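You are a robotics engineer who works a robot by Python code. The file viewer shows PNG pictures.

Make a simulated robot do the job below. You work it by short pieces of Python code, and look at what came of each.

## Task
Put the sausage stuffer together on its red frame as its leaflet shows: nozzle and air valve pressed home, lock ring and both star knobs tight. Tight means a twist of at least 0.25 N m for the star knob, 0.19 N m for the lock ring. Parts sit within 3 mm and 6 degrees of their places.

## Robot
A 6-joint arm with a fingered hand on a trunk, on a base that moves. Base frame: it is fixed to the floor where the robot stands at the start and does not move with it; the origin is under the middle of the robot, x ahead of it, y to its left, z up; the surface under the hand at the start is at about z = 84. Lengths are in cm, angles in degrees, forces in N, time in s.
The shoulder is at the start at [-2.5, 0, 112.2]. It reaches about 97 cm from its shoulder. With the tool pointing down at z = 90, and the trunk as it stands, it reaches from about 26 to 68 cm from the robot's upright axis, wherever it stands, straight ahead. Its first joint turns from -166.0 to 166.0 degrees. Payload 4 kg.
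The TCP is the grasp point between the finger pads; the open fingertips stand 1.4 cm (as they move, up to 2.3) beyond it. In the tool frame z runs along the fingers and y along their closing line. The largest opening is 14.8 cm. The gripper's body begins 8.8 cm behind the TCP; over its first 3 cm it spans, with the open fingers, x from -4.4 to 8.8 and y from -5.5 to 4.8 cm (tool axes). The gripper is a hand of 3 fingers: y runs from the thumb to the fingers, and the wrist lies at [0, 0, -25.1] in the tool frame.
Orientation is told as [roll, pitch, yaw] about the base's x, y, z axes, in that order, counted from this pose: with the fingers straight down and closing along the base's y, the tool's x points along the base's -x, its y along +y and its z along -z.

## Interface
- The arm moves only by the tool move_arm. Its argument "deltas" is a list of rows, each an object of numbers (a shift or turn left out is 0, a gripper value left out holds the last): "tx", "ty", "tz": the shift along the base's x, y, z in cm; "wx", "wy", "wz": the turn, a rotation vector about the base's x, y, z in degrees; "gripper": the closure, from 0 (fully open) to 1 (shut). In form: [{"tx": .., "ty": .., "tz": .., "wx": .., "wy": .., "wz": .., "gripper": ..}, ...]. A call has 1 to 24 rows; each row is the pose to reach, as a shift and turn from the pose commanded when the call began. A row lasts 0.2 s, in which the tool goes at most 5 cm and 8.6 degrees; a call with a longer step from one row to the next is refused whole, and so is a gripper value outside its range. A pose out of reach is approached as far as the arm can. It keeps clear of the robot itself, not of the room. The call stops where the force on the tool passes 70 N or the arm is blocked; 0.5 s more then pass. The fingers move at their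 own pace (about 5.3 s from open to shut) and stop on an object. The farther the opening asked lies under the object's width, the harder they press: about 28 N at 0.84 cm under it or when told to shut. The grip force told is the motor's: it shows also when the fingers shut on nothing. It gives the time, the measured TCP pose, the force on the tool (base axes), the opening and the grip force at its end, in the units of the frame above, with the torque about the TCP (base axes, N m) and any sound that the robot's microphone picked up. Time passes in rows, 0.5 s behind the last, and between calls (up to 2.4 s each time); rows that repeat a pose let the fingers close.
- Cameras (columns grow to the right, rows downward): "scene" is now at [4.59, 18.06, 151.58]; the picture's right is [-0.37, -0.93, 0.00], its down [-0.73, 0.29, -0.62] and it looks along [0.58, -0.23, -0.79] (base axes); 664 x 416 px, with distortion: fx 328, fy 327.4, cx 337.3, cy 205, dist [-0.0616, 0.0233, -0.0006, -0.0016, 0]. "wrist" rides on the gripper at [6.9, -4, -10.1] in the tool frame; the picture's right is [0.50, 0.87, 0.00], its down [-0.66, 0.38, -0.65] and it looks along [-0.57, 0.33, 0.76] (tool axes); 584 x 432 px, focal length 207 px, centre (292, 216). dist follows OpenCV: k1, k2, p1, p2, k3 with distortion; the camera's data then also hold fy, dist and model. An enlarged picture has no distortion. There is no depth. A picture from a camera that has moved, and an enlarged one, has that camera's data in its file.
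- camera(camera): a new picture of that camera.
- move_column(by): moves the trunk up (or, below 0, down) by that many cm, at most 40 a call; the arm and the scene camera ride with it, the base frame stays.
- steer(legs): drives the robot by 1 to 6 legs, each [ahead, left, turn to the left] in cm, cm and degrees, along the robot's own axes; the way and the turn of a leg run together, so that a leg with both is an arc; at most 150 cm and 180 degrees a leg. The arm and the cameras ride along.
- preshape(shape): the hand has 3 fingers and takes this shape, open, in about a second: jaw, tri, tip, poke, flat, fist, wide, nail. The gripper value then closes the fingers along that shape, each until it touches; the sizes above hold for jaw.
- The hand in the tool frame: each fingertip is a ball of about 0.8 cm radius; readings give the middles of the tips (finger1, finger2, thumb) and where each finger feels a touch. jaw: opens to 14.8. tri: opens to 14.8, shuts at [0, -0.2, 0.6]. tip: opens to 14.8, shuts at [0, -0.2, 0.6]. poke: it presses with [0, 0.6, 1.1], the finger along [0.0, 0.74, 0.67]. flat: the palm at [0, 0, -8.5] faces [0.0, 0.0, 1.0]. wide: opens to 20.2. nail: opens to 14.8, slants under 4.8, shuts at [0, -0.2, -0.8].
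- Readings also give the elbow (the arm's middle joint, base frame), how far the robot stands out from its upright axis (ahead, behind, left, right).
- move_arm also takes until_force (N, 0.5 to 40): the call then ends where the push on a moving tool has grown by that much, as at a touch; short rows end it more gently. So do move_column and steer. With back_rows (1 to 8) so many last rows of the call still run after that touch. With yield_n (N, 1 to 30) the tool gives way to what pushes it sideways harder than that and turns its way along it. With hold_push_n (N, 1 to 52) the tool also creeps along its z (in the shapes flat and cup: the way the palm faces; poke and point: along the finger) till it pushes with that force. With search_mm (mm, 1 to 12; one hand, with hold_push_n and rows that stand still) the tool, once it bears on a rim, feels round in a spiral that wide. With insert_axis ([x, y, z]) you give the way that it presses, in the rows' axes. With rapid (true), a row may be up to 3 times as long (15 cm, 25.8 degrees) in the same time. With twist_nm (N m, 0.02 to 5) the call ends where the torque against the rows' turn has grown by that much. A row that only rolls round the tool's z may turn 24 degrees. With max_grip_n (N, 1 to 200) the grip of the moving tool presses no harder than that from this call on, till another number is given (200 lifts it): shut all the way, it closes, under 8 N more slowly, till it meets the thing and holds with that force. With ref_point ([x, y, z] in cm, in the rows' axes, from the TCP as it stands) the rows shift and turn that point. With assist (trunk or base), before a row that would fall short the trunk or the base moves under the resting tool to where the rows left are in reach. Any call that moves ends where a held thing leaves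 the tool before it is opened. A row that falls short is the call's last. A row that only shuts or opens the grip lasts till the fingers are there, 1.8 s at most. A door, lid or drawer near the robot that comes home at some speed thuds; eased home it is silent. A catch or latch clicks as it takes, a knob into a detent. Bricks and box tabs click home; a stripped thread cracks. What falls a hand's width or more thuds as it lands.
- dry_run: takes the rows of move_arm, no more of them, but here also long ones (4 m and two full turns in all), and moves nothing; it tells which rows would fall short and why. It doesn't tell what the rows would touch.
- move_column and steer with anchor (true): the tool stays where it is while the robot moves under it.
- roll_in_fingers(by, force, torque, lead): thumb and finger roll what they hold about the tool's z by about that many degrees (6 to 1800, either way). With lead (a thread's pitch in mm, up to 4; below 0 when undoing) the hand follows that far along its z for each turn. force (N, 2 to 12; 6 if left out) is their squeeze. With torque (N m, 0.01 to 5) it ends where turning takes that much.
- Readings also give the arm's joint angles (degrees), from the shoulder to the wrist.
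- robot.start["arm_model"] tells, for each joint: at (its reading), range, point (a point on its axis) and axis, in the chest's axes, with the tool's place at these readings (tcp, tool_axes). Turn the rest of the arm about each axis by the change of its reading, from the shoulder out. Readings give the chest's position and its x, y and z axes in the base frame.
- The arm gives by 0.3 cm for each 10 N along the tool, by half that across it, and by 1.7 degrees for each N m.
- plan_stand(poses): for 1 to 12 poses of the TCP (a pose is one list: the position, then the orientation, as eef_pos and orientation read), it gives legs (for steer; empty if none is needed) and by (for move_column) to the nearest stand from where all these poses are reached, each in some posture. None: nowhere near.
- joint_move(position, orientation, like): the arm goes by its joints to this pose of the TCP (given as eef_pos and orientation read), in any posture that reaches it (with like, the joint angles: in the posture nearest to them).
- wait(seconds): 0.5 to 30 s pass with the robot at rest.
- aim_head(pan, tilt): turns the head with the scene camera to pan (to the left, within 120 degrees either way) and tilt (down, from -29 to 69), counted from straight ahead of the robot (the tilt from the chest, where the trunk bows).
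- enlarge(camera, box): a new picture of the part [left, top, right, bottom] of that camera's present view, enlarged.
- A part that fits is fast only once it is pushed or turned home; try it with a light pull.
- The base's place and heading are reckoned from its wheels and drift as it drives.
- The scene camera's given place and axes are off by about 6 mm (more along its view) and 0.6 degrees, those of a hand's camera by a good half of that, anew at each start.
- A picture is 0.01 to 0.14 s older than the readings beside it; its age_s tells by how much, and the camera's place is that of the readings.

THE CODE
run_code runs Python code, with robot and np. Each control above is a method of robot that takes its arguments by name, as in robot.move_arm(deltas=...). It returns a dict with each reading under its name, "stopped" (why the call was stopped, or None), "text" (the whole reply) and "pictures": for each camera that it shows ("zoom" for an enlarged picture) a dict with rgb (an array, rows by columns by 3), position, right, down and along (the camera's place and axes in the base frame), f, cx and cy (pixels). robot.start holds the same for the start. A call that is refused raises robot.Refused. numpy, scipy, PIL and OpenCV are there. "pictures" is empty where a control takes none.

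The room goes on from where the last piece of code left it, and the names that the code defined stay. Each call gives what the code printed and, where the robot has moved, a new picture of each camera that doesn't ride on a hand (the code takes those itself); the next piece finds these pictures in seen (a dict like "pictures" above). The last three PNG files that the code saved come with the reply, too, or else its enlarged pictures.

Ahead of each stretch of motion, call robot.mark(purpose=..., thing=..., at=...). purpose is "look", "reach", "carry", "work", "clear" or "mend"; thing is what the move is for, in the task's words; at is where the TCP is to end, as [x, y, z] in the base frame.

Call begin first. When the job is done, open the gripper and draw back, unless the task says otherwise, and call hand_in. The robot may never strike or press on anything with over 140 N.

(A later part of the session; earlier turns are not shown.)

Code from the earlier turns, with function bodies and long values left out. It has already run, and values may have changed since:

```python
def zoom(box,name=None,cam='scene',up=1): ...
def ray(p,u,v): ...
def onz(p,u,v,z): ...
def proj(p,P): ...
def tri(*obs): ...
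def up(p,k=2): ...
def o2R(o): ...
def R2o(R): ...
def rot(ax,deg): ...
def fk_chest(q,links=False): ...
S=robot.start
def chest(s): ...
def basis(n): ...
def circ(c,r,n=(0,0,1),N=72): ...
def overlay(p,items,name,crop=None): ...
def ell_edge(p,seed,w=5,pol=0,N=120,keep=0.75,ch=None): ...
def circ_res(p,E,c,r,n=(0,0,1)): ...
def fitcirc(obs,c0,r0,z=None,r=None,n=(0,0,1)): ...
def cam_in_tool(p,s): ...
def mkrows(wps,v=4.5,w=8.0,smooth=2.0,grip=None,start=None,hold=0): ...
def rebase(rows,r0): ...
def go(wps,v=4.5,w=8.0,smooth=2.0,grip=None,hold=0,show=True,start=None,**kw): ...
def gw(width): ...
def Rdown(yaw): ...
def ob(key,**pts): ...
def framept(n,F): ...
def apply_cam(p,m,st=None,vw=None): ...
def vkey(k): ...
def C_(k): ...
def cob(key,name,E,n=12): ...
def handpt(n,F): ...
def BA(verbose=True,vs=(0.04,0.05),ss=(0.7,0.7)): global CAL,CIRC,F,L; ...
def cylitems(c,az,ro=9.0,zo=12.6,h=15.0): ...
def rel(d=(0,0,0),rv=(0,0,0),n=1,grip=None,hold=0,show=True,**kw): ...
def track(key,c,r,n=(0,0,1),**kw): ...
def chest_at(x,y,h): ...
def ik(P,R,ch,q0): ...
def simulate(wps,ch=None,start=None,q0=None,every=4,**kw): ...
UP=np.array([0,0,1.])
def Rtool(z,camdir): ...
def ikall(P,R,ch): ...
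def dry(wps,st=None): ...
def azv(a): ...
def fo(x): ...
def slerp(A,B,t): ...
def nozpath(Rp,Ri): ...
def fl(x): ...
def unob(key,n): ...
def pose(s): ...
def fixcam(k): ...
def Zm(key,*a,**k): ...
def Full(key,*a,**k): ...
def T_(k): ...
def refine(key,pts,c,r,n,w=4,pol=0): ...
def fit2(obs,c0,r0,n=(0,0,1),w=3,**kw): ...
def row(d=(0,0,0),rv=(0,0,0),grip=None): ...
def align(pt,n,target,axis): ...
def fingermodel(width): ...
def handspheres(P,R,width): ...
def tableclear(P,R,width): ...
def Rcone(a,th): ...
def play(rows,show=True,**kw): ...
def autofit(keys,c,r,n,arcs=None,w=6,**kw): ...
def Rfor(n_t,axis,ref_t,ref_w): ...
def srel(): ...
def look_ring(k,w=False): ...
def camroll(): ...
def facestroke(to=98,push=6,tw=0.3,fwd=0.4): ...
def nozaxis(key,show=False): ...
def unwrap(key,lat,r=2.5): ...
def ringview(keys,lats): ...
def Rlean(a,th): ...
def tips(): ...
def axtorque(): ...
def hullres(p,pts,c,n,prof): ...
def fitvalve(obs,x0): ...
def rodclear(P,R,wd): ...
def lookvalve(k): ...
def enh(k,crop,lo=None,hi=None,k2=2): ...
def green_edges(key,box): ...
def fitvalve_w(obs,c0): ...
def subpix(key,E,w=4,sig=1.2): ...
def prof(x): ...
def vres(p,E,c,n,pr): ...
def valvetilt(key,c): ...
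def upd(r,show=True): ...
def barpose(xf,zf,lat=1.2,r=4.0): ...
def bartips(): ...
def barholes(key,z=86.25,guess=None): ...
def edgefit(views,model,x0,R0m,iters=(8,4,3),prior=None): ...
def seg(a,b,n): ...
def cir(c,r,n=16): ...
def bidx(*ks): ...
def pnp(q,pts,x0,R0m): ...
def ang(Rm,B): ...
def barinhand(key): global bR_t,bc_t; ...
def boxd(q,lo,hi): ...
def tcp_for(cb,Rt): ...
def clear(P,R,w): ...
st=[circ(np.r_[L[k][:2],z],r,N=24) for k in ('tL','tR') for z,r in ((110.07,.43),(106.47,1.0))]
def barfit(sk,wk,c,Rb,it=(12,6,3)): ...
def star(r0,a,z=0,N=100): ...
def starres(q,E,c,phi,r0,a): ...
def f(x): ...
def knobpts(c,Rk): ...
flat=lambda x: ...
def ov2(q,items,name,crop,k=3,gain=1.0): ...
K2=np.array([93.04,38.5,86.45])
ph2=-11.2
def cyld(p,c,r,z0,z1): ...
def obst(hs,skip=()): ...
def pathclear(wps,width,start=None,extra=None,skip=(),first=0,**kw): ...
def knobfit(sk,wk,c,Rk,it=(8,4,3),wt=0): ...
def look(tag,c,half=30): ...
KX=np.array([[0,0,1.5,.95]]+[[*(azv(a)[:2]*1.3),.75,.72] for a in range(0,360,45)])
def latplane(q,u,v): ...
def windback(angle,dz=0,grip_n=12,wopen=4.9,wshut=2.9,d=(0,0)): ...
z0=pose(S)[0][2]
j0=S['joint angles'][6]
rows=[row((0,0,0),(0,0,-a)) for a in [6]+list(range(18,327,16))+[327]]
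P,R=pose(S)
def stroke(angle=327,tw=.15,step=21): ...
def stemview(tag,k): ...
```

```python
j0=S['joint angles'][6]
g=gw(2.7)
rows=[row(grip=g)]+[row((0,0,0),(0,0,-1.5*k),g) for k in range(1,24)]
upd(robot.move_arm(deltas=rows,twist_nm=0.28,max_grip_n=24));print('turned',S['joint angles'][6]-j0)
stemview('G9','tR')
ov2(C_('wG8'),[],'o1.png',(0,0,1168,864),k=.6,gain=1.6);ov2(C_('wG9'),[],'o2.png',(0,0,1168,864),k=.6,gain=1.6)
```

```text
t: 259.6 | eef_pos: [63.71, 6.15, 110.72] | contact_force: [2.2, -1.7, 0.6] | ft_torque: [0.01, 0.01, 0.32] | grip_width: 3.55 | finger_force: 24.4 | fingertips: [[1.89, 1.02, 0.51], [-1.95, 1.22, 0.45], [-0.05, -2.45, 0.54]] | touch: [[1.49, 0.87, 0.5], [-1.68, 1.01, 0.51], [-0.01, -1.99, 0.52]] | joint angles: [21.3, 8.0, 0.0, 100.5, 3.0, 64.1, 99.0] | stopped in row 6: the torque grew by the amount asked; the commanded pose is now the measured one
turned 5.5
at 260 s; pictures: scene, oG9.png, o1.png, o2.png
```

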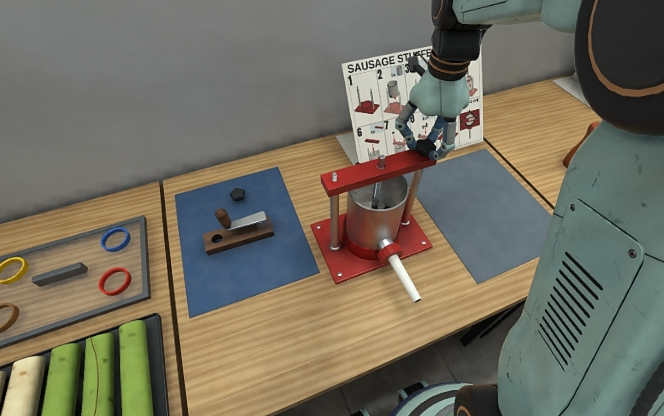

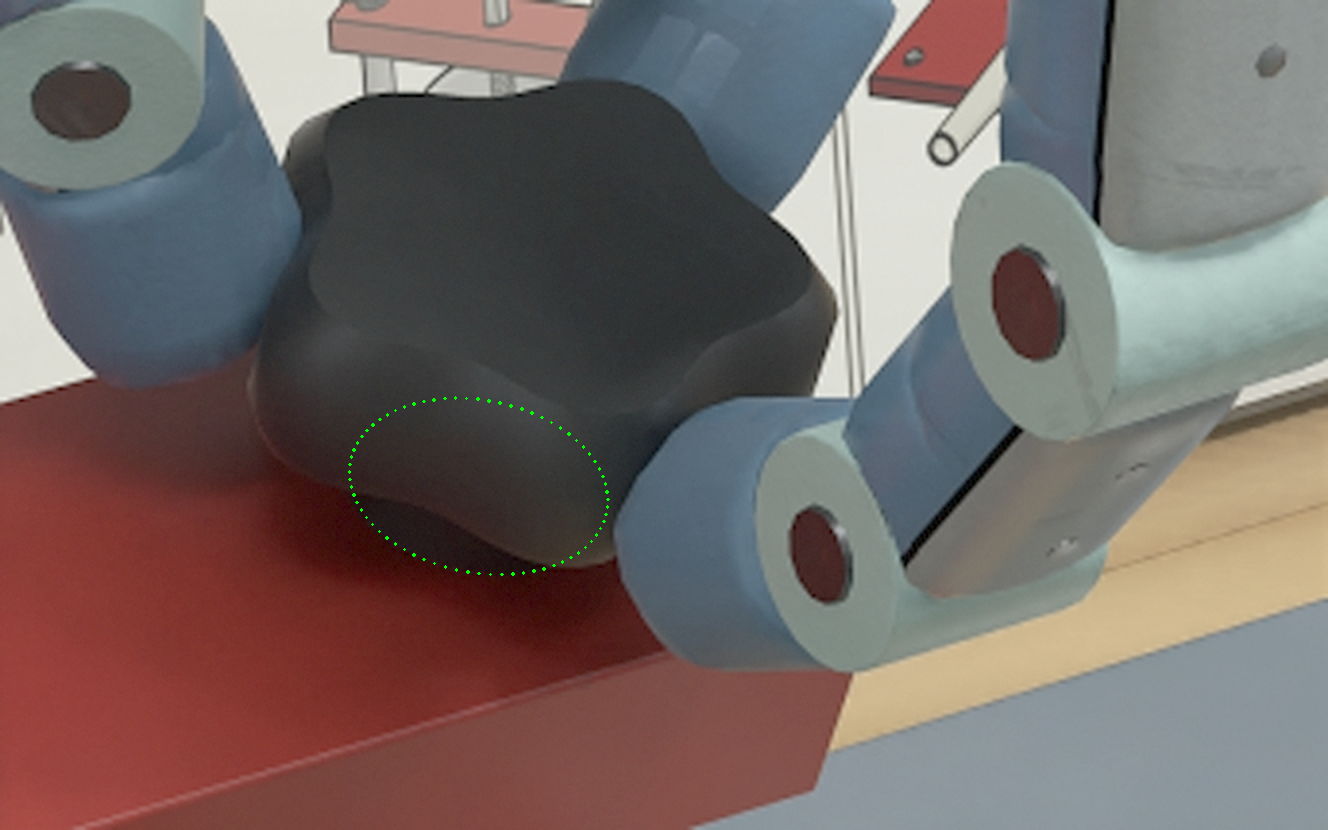

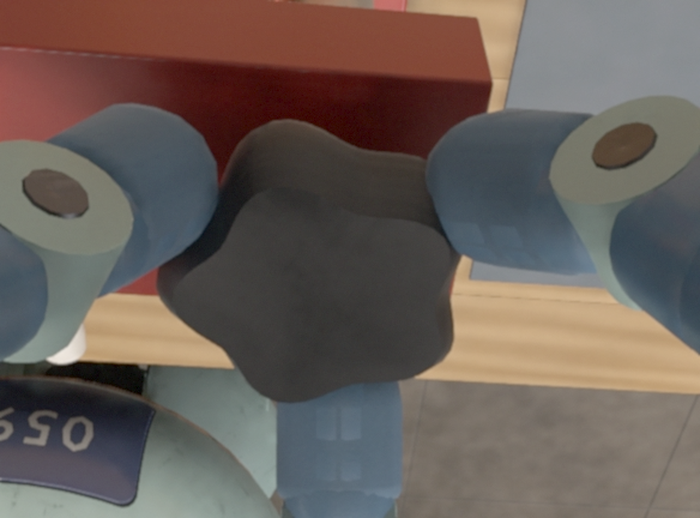

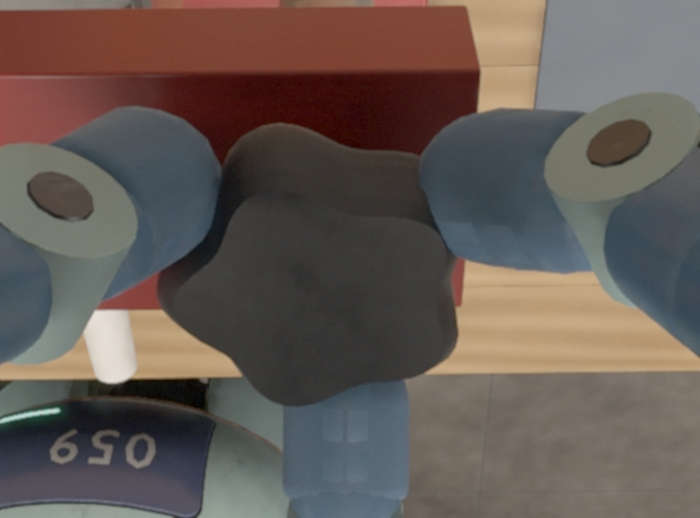

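```python
KN=['tR']
P,R=pose(S);print(S['orientation'])
y0=S['orientation'][2]-360;y1=-92
Rk2=Rdown(y1);Ph=K2+[0,0,3.2]
wps=[(P+[0,0,3.6],Rdown(y0+8)),((70,13.5,114.5),Rdown(y0+28)),((88,34,104),Rdown(y1-35)),(Ph+[0,0,3],Rdown(y1-4)),(Ph,Rk2)]
pathclear(wps,5.4,first=1,v=4.5,smooth=2);q=simulate(wps,every=3)
print(obst(handspheres(K2,Rk2,5.4)))
simulate([(K2-[0,0,.1],Rk2)],start=(Ph,Rk2),q0=q)
dry([(Ph+[0,0,3],Rdown(y1-4)),(K2-[0,0,.1],Rk2)])
```

```text
[0.1, 0.2, 140.2]
19 {'arm': (5.3, 18), 'blk': (5.9, 18), 'grip': (5.5, 16), 'bar': (3.3, 1), 'rod': (2.9, 4), 'cyl': (7.0, 7), 'posttL': (7.8, 6), 'studtL': (6.7, 5), 'posttR': (5.6, 1), 'studtR': (1.1, 1)}
0 [ 63.7   6.2 111.6] [ 21.   8. 100.   3.  66.  97.] 0.0 wrist [ 64.   6. 137.] elbow [ 35.  23. 147.]
3 [ 68.3  11.5 114.4] [13.  9. 92.  2. 71. 86.] 0.0 wrist [ 68.  11. 139.] elbow [ 37.  24. 147.]
6 [ 74.9  19.  111.7] [ 2. 17. 85.  0. 70. 74.] 0.0 wrist [ 75.  19. 137.] elbow [ 42.  25. 145.]
9 [ 81.2  26.3 108. ] [-7. 27. 74. -1. 71. 60.] 0.0 wrist [ 81.  26. 133.] elbow [ 47.  27. 141.]
12 [ 87.4  33.3 103.9] [-14.  41.  57.  -2.  75.  44.] 0.0 wrist [ 87.  33. 129.] elbow [ 53.  30. 134.]
15 [91.5 37.1 96.2] [-16.  55.  43.  -2.  75.  24.] 0.0 wrist [ 91.  37. 121.] elbow [ 57.  32. 126.]
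18 [93.  38.5 89.6] [-17.  64.  35.  -2.  74.  11.] 0.0 wrist [ 93.  38. 115.] elbow [ 59.  33. 121.]
rows 19 worst 0.0 max dq 6.9
{'arm': 4.2716159061586385, 'blk': 4.378238600594784, 'grip': 4.259359265517431, 'bar': 21.280009980280735, 'rod': 29.522842327903348, 'cyl': 24.64422739742032, 'posttL': 22.906198799204628, 'studtL': 23.54833160071748, 'posttR': 36.847098023169394, 'studtR': 35.51454410334178}
0 [93.  38.5 88.7] [-17.  65.  35.  -2.  73.  11.] 0.0 wrist [ 93.  38. 114.] elbow [ 59.  33. 120.]
2 [93.  38.5 86.4] [-17.  66.  35.  -2.  71.  11.] 0.0 wrist [ 93.  38. 111.] elbow [ 60.  33. 119.]
rows 3 worst 0.0 max dq 1.2
every row is in reach
fingertips at the last pose, as now bent (base frame): [[94.1, 40.5, 85.8], [94.2, 36.6, 85.8], [90.6, 38.7, 85.8]]
at 260 s; pictures: scene
```

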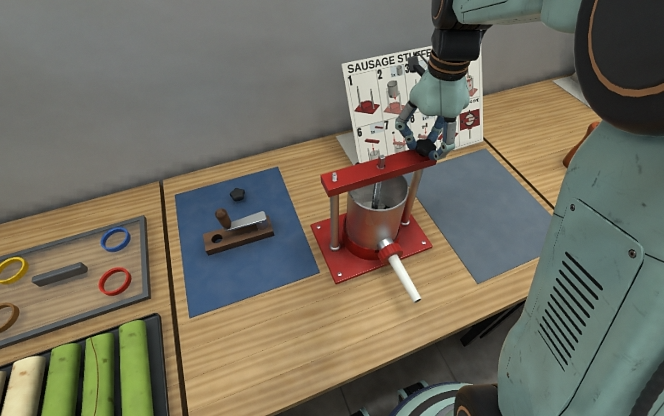

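```python
robot.mark(purpose='clear',thing='star knob',at=P.round(2).tolist())
upd(robot.move_arm(deltas=[row(grip=gw(5.4))]))
assert S['grip_width']>5.0 and S['finger_force']<2
robot.mark(purpose='reach',thing='second star knob',at=(K2-[0,0,.08]).round(2).tolist())
go(wps,grip=gw(5.4),hold=1)
Full('wH1',save=False)
sc=robot.camera(camera='scene')['pictures']['scene'];u,v=proj(sc,K2)[0];Zm('sH1',[u-56,v-30,u+56,v+40],save=False)
overlay(C_('wH1'),knobpts(K2,rot(UP,ph2))[:1],'o1.png');overlay(C_('sH1'),knobpts(K2,rot(UP,ph2))[:1],'o2.png')
print(pose(S)[0]-Ph)
```

```text
t: 260.9 | eef_pos: [63.72, 6.26, 110.72] | contact_force: [-0.4, 0.4, -0.2] | mean force: [1.08, -0.92, -0.03] | ft_torque: [-0.04, -0.01, -0.01] | grip_width: 5.36 | finger_force: 0.2 | fingertips: [[3.08, 1.66, 0.65], [-3.05, 1.76, 0.57], [-0.05, -3.5, 0.59]] | joint angles: [21.3, 8.0, 0.0, 100.4, 3.0, 64.2, 99.4]
t: 265.1 | eef_pos: [92.91, 38.5, 89.65] | contact_force: [0.0, -0.4, -0.3] | ft_torque: [0.0, 0.05, -0.02] | grip_width: 5.35 | finger_force: 0.0 | fingertips: [[3.07, 1.7, 0.69], [-3.05, 1.76, 0.57], [-0.05, -3.5, 0.59]] | joint angles: [-17.0, 63.7, 0.0, 35.0, -2.3, 73.9, 11.0]
[-0.119 -0.004  0.042]
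at 265 s; pictures: scene, o1.png, o2.png
```

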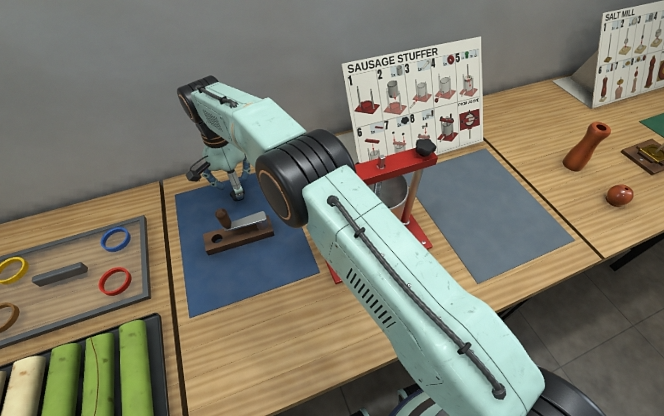

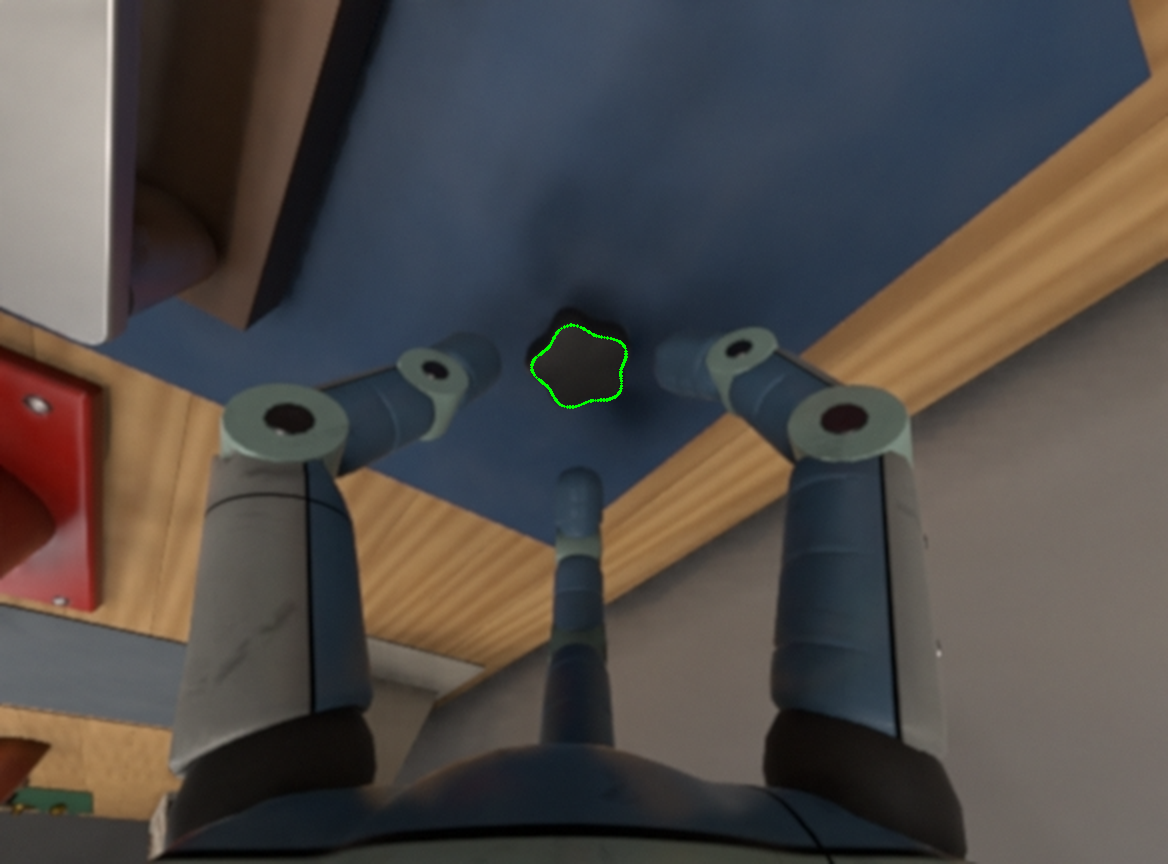

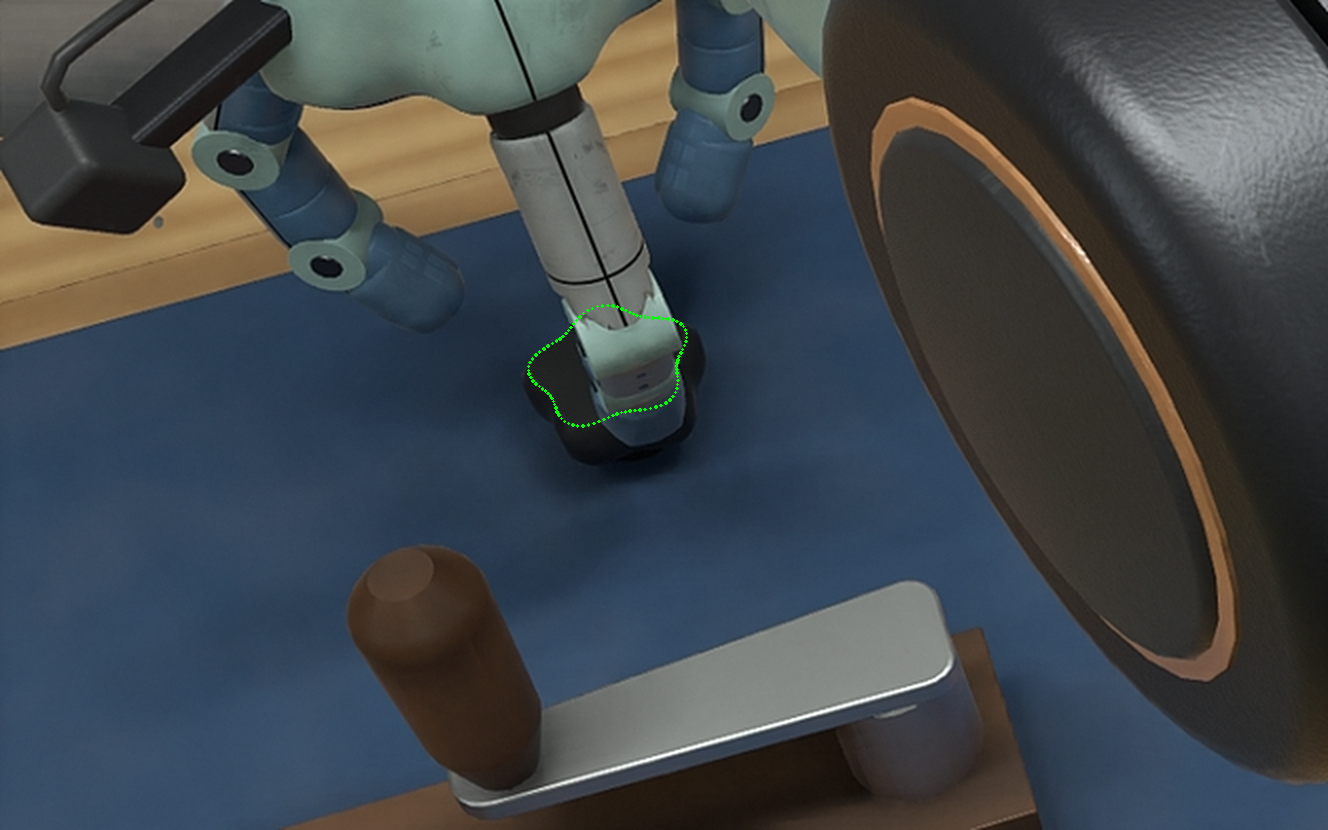

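```python
go([(K2+[-.04,0,.03],Rk2)],v=1.5,smooth=1,grip=gw(5.1))
assert abs(S['contact_force'][2])<2.5
upd(robot.move_arm(deltas=[row(grip=gw(2.9))]*2,max_grip_n=14))
assert 3.3<S['grip_width']<3.9 and S['finger_force']>7
P,R=pose(S)
Ph=np.r_[L['tL'][:2],113.6];Rh=Rdown(65)
wps=[(P+[-.5,-.3,6],Rdown(y1+12)),((84,33.5,106),Rdown(y1+62)),((73,28,114.8),Rdown(y1+120)),(Ph+[0.5,.3,1.2],Rdown(60)),(Ph,Rh)]
pathclear(wps,3.6,extra=KX,v=4.5,smooth=2.5);q=simulate(wps,smooth=2.5)
assert q[6]>-168
robot.mark(purpose='carry',thing='second star knob',at=[*Ph[:2].round(2).tolist(),111.3])
go(wps,smooth=2.5,hold=1)
P,R=pose(S);look('H3',P-[0,0,2])
kc,kR=knobfit('sH3','wH3',P+[0,0,.05],rot(UP,ph2+65+92),it=(14,8,4))
ov2(C_('wH3'),knobpts(kc,kR)+[np.vstack(st)],'o1.png',(0,0,1168,864),k=1,gain=1.6);ov2(C_('sH3'),knobpts(kc,kR)+[np.vstack(st)],'o2.png',(0,0,1328,830),k=1,gain=1.6)
print(L['tL'])
```

```text
t: 266.4 | eef_pos: [92.86, 38.58, 86.26] | contact_force: [-0.2, 0.4, -0.5] | ft_torque: [-0.01, 0.05, -0.01] | grip_width: 5.02 | finger_force: 0.1 | fingertips: [[2.78, 1.69, 0.61], [-2.9, 1.6, 0.54], [-0.03, -3.28, 0.67]] | joint angles: [-16.9, 66.3, 0.0, 35.4, -2.4, 71.0, 11.1]
t: 267.9 | eef_pos: [92.88, 38.58, 86.27] | contact_force: [0.1, 0.3, -1.1] | mean force: [0.17, -0.05, 0.29] | ft_torque: [0.0, -0.04, 0.04] | grip_width: 3.44 | finger_force: 11.4 | fingertips: [[2.22, 1.16, 0.5], [-2.23, 1.33, 0.56], [-0.01, -2.31, 0.52]] | touch: [[1.63, 1.0, 0.48], [-1.63, 0.97, 0.58], [-0.15, -1.8, 0.5]] | joint angles: [-16.9, 66.3, 0.0, 35.4, -2.4, 70.9, 11.1]
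23 {'arm': (4.7, 0), 'blk': (5.1, 0), 'grip': (4.0, 0), 'bar': (2.6, 22), 'rod': (6.4, 22), 'cyl': (8.6, 22), 'posttL': (4.6, 22), 'studtL': (0.9, 22), 'posttR': (16.1, 22), 'studtR': (13.4, 22)}
0 [92.8 38.5 87.1] [-17.  65.  36.  -2.  71.  10.] 0.0 wrist [ 93.  38. 112.] elbow [ 59.  33. 120.]
4 [89.6 36.7 96.8] [-16.  49.  52.  -2.  71. -18.] 0.0 wrist [ 90.  37. 122.] elbow [ 56.  32. 129.]
8 [ 84.4  33.8 105.1] [-14.  35.  66.  -2.  72. -51.] 0.0 wrist [ 84.  34. 130.] elbow [ 51.  30. 137.]
12 [ 78.7  30.8 110.3] [-12.  22.  79.  -2.  71. -84.] 0.0 wrist [ 79.  31. 135.] elbow [ 45.  29. 143.]
16 [ 72.8  27.9 114.5] [  -9.   12.   88.   -1.   72. -118.] 0.0 wrist [ 73.  28. 140.] elbow [ 39.  28. 146.]
20 [ 67.4  25.  114.4] [  -5.    4.  100.   -1.   69. -152.] 0.0 wrist [ 67.  25. 139.] elbow [ 34.  27. 148.]
22 [ 66.5  24.6 113.6] [  -4.    3.  102.   -1.   67. -159.] 0.0 wrist [ 67.  25. 139.] elbow [ 33.  27. 148.]
rows 23 worst 0.0 max dq 8.8
t: 273.0 | eef_pos: [66.68, 24.73, 113.67] | contact_force: [0.6, -0.4, -0.2] | ft_torque: [0.0, -0.01, -0.01] | grip_width: 3.38 | finger_force: 13.8 | fingertips: [[2.1, 1.18, 0.52], [-2.18, 1.29, 0.5], [-0.01, -2.31, 0.52]] | touch: [[1.57, 0.98, 0.51], [-1.69, 1.02, 0.54], [-0.15, -1.8, 0.48]] | joint angles: [-4.4, 3.1, 0.0, 101.3, -0.8, 68.0, -158.6]
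knob [ 66.86  24.61 113.93] [  2.44  -0.19 146.13] 0.53 80 in tool [ 0.05 -0.15 -0.23] [ 0.   -0.03 -1.  ]
[ 66.506  24.562 110.071]
at 273 s; pictures: scene, o1.png, o2.png
```

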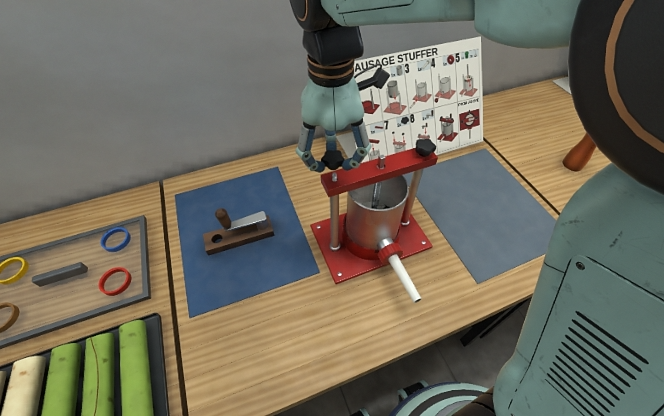

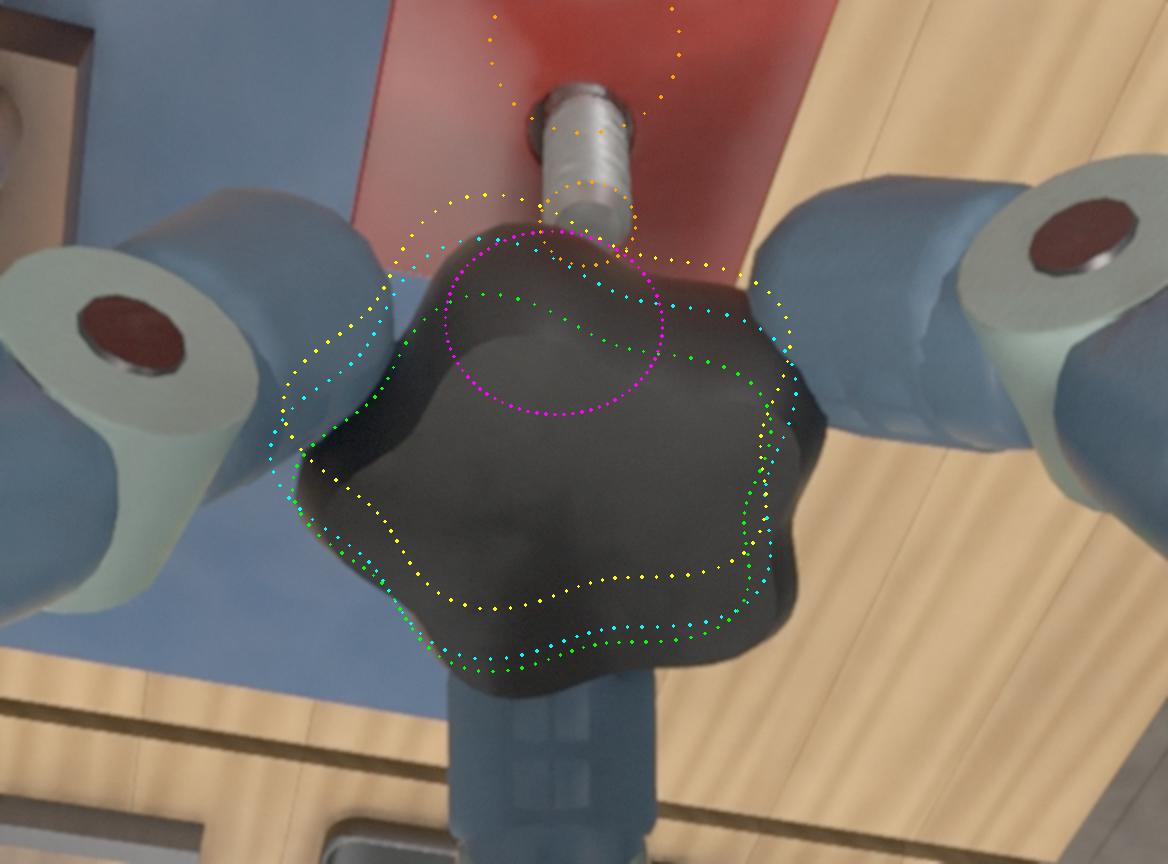

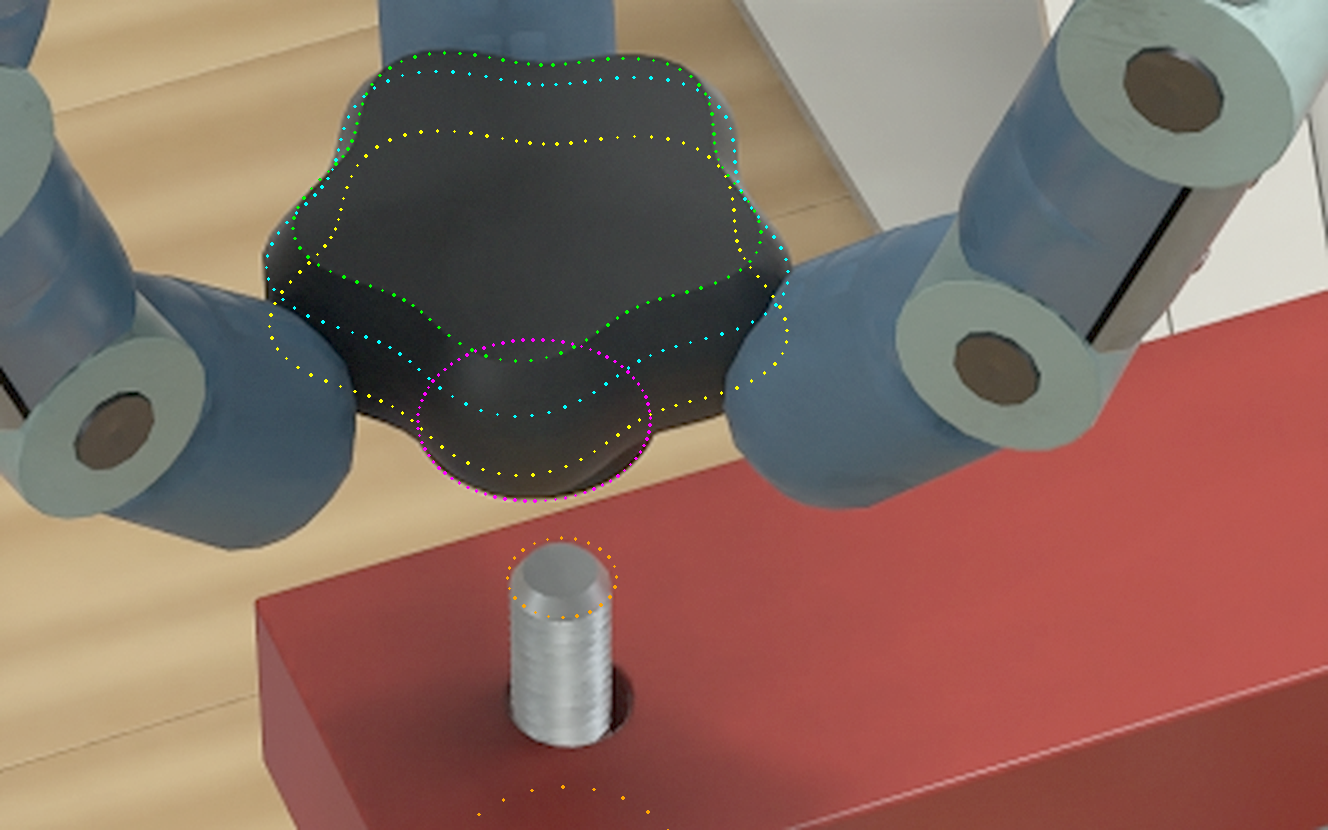

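```python
kc,kR=knobfit('sH3','wH3',P+R@[-.03,.08,-.25],rot(UP,146),it=(14,8,4))
qs,qw=C_('sH3'),C_('wH3');T=L['tL']
n1,s1=latplane(qs,561,570);n2,k1_=latplane(qs,536,418);n2b,k1b=latplane(qs,527,262)
print('scene stud',s1-n1@T[:2],'knob',k1_-n2@T[:2],k1b-n2b@T[:2],n1)
n3,s3=latplane(qw,587,222);print('wrist stud',s3-n3@T[:2],'knob top',n3@(kc-T)[:2],'bottom',n3@(kc-2.3*kR[:,2]-T)[:2],'tcp axis',n3@(P+2.1*R[:,2]-T)[:2],n3)
print(kc-2.3*kR[:,2]-T,P-T,R[:,2],tri((qs,561,570),(qw,587,228)))
ov2(C_('wH3'),knobpts(kc,kR)+[np.vstack(st)],'o1.png',(0,0,1168,864),k=.7,gain=1.6);ov2(C_('sH3'),knobpts(kc,kR)+[np.vstack(st)],'o2.png',(0,0,1328,830),k=.7,gain=1.6)
```

```text
knob [ 66.66  24.74 114.15] [  1.33   2.6  145.22] 1.12 127 in tool [ 0.01  0.1  -0.45] [-0.034 -0.011 -0.999]
scene stud -0.009502003620561084 knob -0.19178415718619846 -0.24499074065590065 [-0.506 -0.863]
wrist stud 0.005890094717372563 knob top 0.1714535906760902 bottom 0.10355323676692321 tcp axis 0.25252811477596265 [0.995 0.099]
[0.092 0.12  1.782] [0.245 0.151 3.628] [-0.003 -0.002 -1.   ] (array([ 66.518,  24.56 , 110.138]), [0.01, 0.01])
at 273 s; pictures: o1.png, o2.png
```

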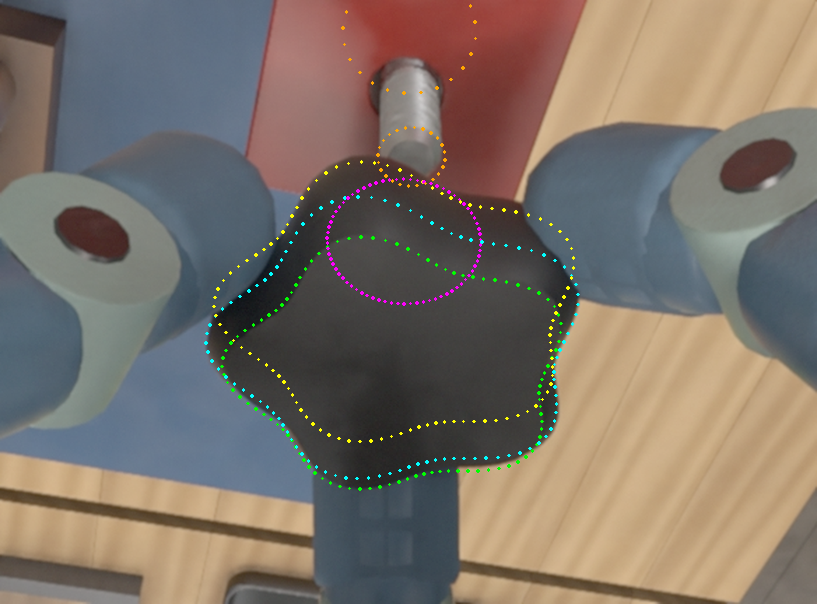

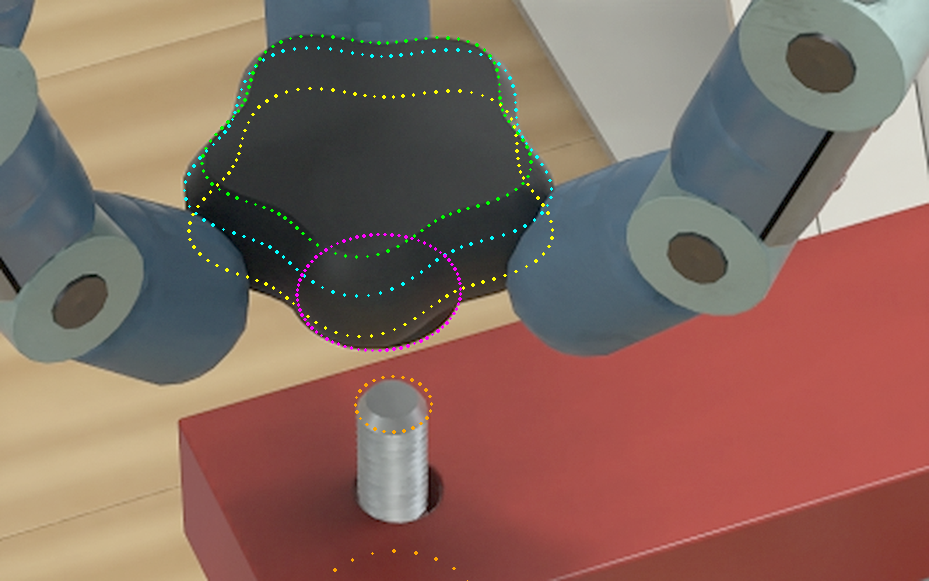

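```python
d=np.array([-.13,-.13,0])
rows=[row(d+[0,0,-z]) for z in (.5,1.0,1.3,1.5,1.7,1.9,2.1,2.3,2.5,2.7,2.85,3.0)]
upd(robot.move_arm(deltas=rows,until_force=3.0))
P0=P;P,R=pose(S);print(P-T);look('H4',P-[0,0,1.5])
kc2=kc+P-P0
ov2(C_('wH4'),knobpts(kc2,kR),'o1.png',(0,0,1168,864),k=.7,gain=1.6);ov2(C_('sH4'),knobpts(kc2,kR)+[np.vstack(st)],'o2.png',(0,0,1328,830),k=.7,gain=1.6)
```

```text
t: 275.6 | eef_pos: [66.6, 24.5, 111.21] | contact_force: [0.4, 0.7, -0.6] | ft_torque: [-0.05, -0.03, 0.01] | grip_width: 3.43 | finger_force: 14.3 | fingertips: [[2.1, 1.18, 0.52], [-2.23, 1.24, 0.55], [0.04, -2.23, 0.47]] | touch: [[1.61, 1.05, 0.52], [-1.76, 1.16, 0.67], [-0.15, -1.72, 0.49]] | joint angles: [-4.0, 4.0, 0.0, 104.2, -0.6, 64.1, -158.9] | stopped in row 11: the force on the tool changed by as much as was asked; the commanded pose now lies on the row's line, as far along as the tool got
[ 0.149 -0.054  1.209]
at 276 s; pictures: scene, o1.png, o2.png
```

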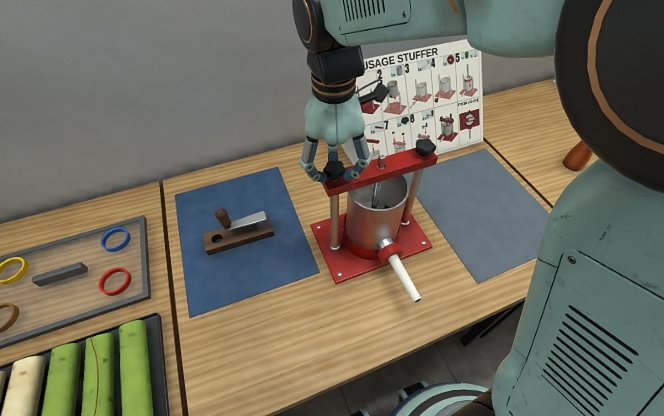

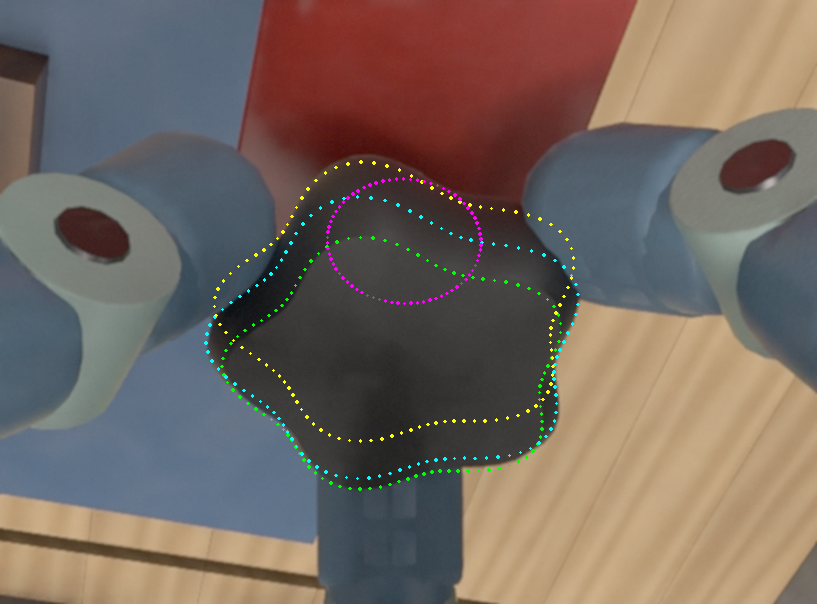

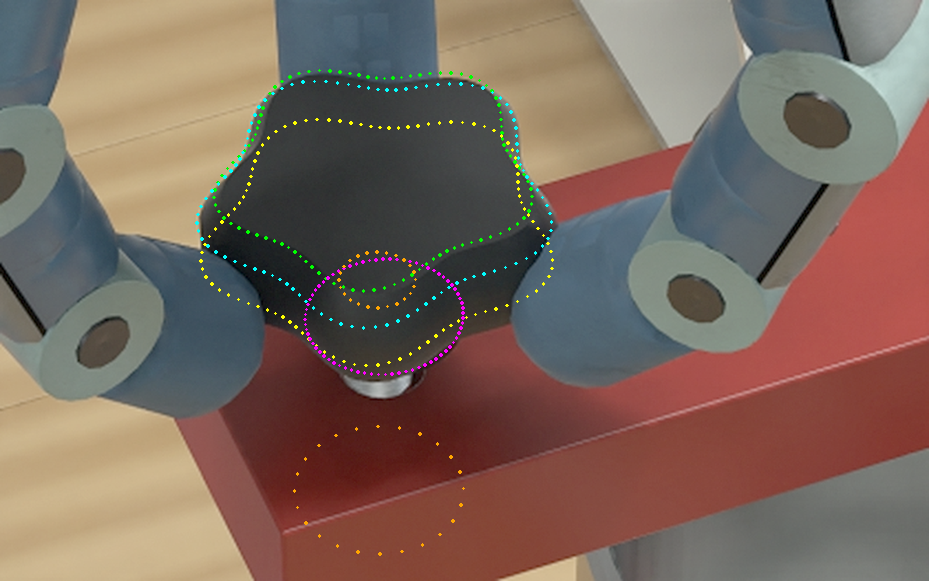

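```python
robot.mark(purpose='work',thing='second star knob',at=[*L['tL'][:2].round(2).tolist(),110.7])
d=np.array([-.06,.03,0]);z0=pose(S)[0][2]
rows=[row(d),row(d)]+[row(d,(0,0,-a)) for a in [8,20]+list(range(40,301,20))+[318,325]]
upd(robot.move_arm(deltas=rows,hold_push_n=4,twist_nm=0.18))
P,R=pose(S);print(P-T,P[2]-z0,R[:,2]);stemview('H5','tL')
ov2(C_('wH5'),[],'o1.png',(0,0,1168,864),k=.7,gain=1.6)
```

```text
t: 280.1 | eef_pos: [66.52, 24.51, 110.82] | contact_force: [2.7, 3.4, 2.5] | ft_torque: [0.05, -0.04, 0.04] | grip_width: 3.51 | finger_force: 13.9 | fingertips: [[2.09, 1.07, 0.5], [-2.2, 1.07, 0.48], [-0.05, -2.44, 0.52]] | touch: [[1.63, 1.02, 0.45], [-1.8, 0.98, 0.49], [-0.12, -1.8, 0.51]] | joint angles: [-3.8, 3.9, 0.0, 105.3, -0.3, 62.7, 166.1]
[ 0.089 -0.04   0.714] -0.4957480445805089 [ 0.005  0.004 -1.   ]
at 280 s; pictures: scene, oH5.png, o1.png
```

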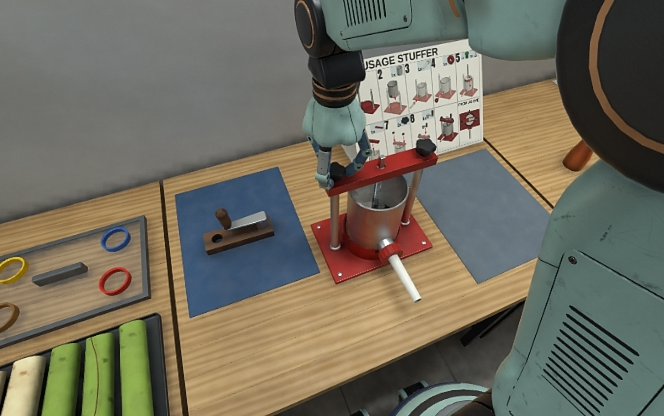

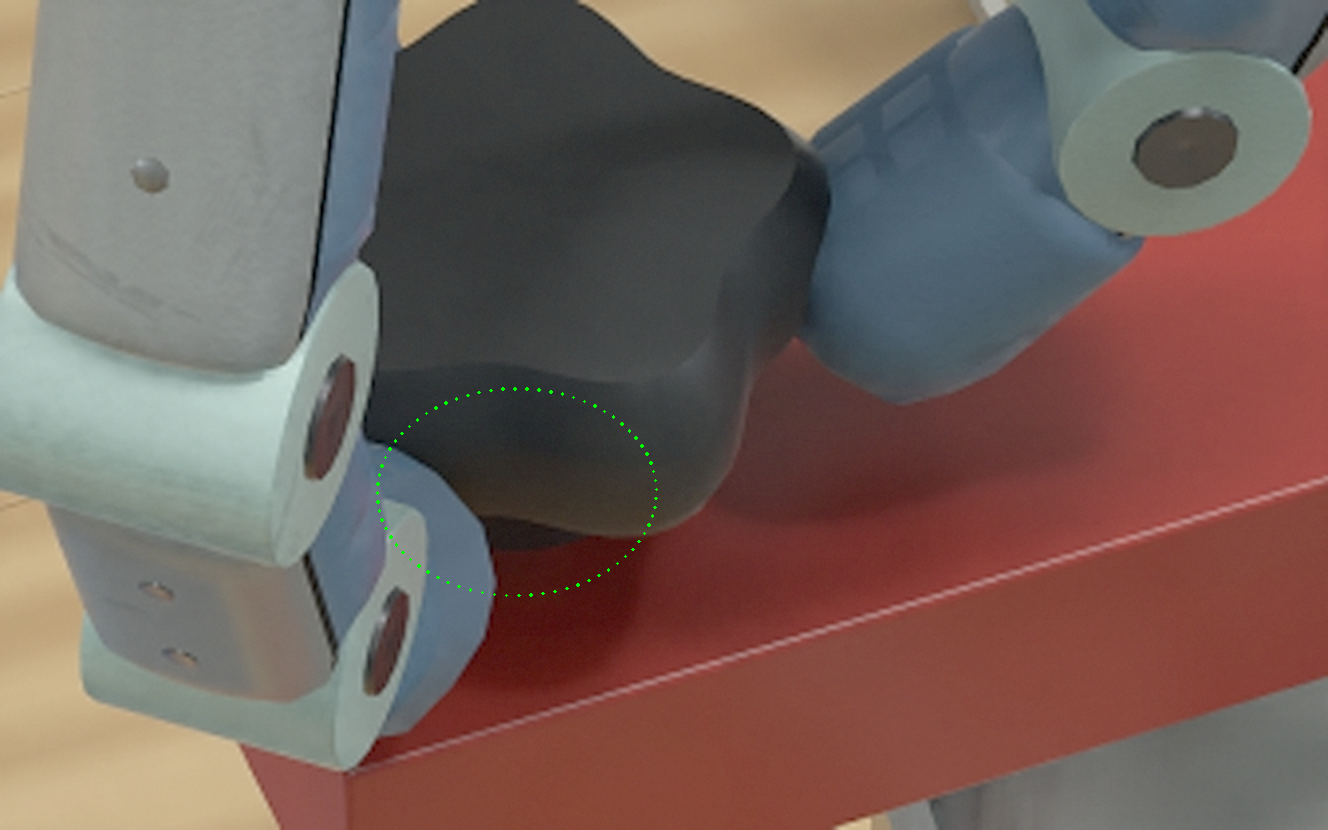

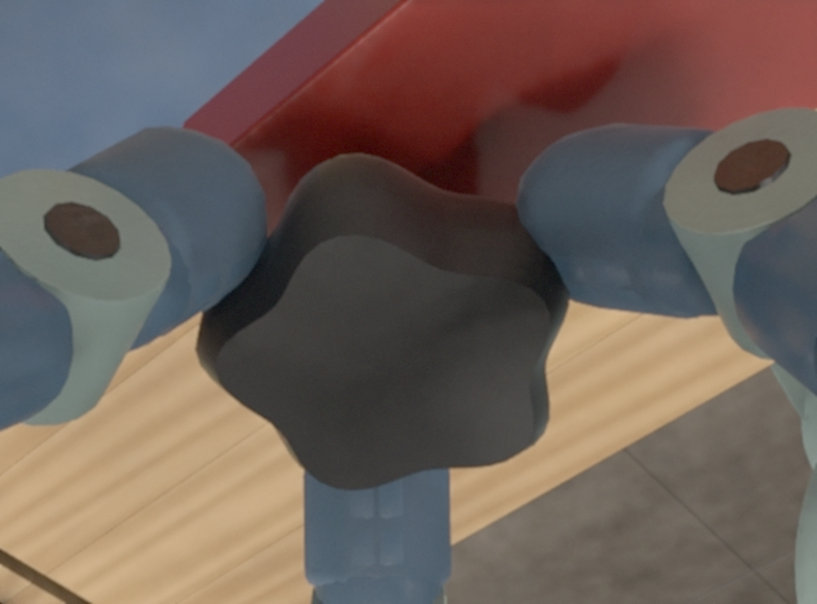

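```python
for i,(dz,dd) in enumerate(((.3,(.05,.07)),(-.11,(0,0)),(-.11,(0,0)),(-.1,(0,0)))):
    windback(330,dz=dz,grip_n=11,d=dd)
    assert 3.2<S['grip_width']<3.9 and S['finger_force']>5
    r=stroke(330,step=21 if i<3 else 16);stemview('H6%d'%i,'tL')
    if r['stopped']: break
```

```text
t: 286.6 | eef_pos: [66.48, 24.51, 110.86] | contact_force: [0.2, -0.7, -0.2] | ft_torque: [0.0, -0.02, 0.0] | grip_width: 3.76 | finger_force: 11.0 | fingertips: [[2.09, 1.07, 0.5], [-2.07, 1.22, 0.44], [0.04, -2.51, 0.55]] | touch: [[1.59, 0.93, 0.54], [-1.67, 0.91, 0.52], [-0.16, -1.98, 0.54]] | joint angles: [-4.1, 4.2, 0.0, 104.9, -0.6, 63.4, -164.0]
t: 290.6 | eef_pos: [66.53, 24.58, 110.65] | contact_force: [-1.9, -1.2, -0.9] | ft_torque: [0.01, 0.03, 0.02] | grip_width: 3.75 | finger_force: 10.9 | fingertips: [[2.09, 1.07, 0.5], [-2.07, 1.22, 0.44], [0.04, -2.51, 0.55]] | touch: [[1.56, 0.91, 0.52], [-1.7, 0.82, 0.43], [-0.13, -1.98, 0.43]] | joint angles: [-4.1, 4.0, 0.0, 105.3, -0.6, 62.8, 166.2]
turned 330.2
t: 296.4 | eef_pos: [66.48, 24.39, 110.53] | contact_force: [0.8, -0.3, 0.1] | ft_torque: [0.02, 0.01, 0.02] | grip_width: 3.53 | finger_force: 7.0 | fingertips: [[1.96, 1.19, 0.6], [-2.22, 1.18, 0.59], [0.04, -2.51, 0.55]] | touch: [[1.57, 0.9, 0.56], [-1.74, 0.86, 0.53], [0.02, -1.95, 0.46]] | joint angles: [-4.0, 4.3, 0.0, 104.9, -0.7, 63.4, -164.0]
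t: 300.4 | eef_pos: [66.56, 24.46, 110.58] | contact_force: [0.4, -3.6, -0.6] | ft_torque: [0.02, 0.0, 0.06] | grip_width: 3.63 | finger_force: 10.9 | fingertips: [[2.03, 1.17, 0.55], [-2.03, 1.25, 0.53], [0.04, -2.51, 0.55]] | touch: [[1.55, 0.73, 0.47], [-1.7, 0.92, 0.53], [0.05, -1.92, 0.48]] | joint angles: [-4.0, 4.2, 0.0, 105.2, -0.5, 63.0, 166.3]
turned 330.3
t: 305.8 | eef_pos: [66.62, 24.48, 110.7] | contact_force: [-0.1, 0.4, -0.7] | ft_torque: [0.02, -0.03, -0.03] | grip_width: 3.57 | finger_force: 7.7 | fingertips: [[2.21, 1.27, 0.51], [-2.07, 1.28, 0.58], [0.01, -2.47, 0.46]] | touch: [[1.67, 0.9, 0.52], [-1.62, 0.91, 0.59], [0.12, -1.75, 0.47]] | joint angles: [-4.0, 4.2, 0.0, 105.1, -0.7, 62.8, -163.9]
t: 310.4 | eef_pos: [66.47, 24.56, 110.52] | contact_force: [-0.8, 0.3, -0.7] | ft_torque: [-0.04, -0.05, 0.02] | grip_width: 3.41 | finger_force: 7.6 | fingertips: [[2.22, 1.22, 0.48], [-2.24, 1.24, 0.62], [-0.01, -2.42, 0.62]] | touch: [[1.77, 0.88, 0.59], [-1.64, 0.85, 0.6], [0.13, -1.93, 0.69]] | joint angles: [-4.0, 4.2, 0.0, 105.3, -0.6, 62.7, 166.0]
turned 329.9
t: 316.3 | eef_pos: [66.5, 24.6, 110.69] | contact_force: [-1.5, -0.7, -0.5] | ft_torque: [-0.05, 0.01, -0.02] | grip_width: 3.62 | finger_force: 8.7 | fingertips: [[2.12, 1.18, 0.62], [-2.13, 1.18, 0.43], [-0.05, -2.49, 0.5]] | touch: [[1.61, 0.91, 0.6], [-1.6, 1.04, 0.49], [0.12, -1.84, 0.5]] | joint angles: [-4.1, 4.2, 0.0, 105.1, -0.7, 63.1, -163.8]
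t: 319.8 | eef_pos: [66.85, 24.59, 110.56] | contact_force: [5.9, 4.4, -0.2] | ft_torque: [-0.03, 0.06, -0.07] | grip_width: 3.63 | finger_force: 11.0 | fingertips: [[1.8, 1.18, 0.51], [-2.32, 1.28, 0.64], [-0.05, -2.49, 0.5]] | touch: [[1.39, 0.79, 0.52], [-1.84, 1.03, 0.66], [-0.19, -1.95, 0.44]] | joint angles: [-4.0, 4.4, 0.0, 104.9, -0.4, 62.8, 47.5] | stopped in row 16: the torque grew by the amount asked; the commanded pose is now the measured one
turned 211.3
at 320 s; pictures: scene, oH61.png, oH62.png, oH63.png
```

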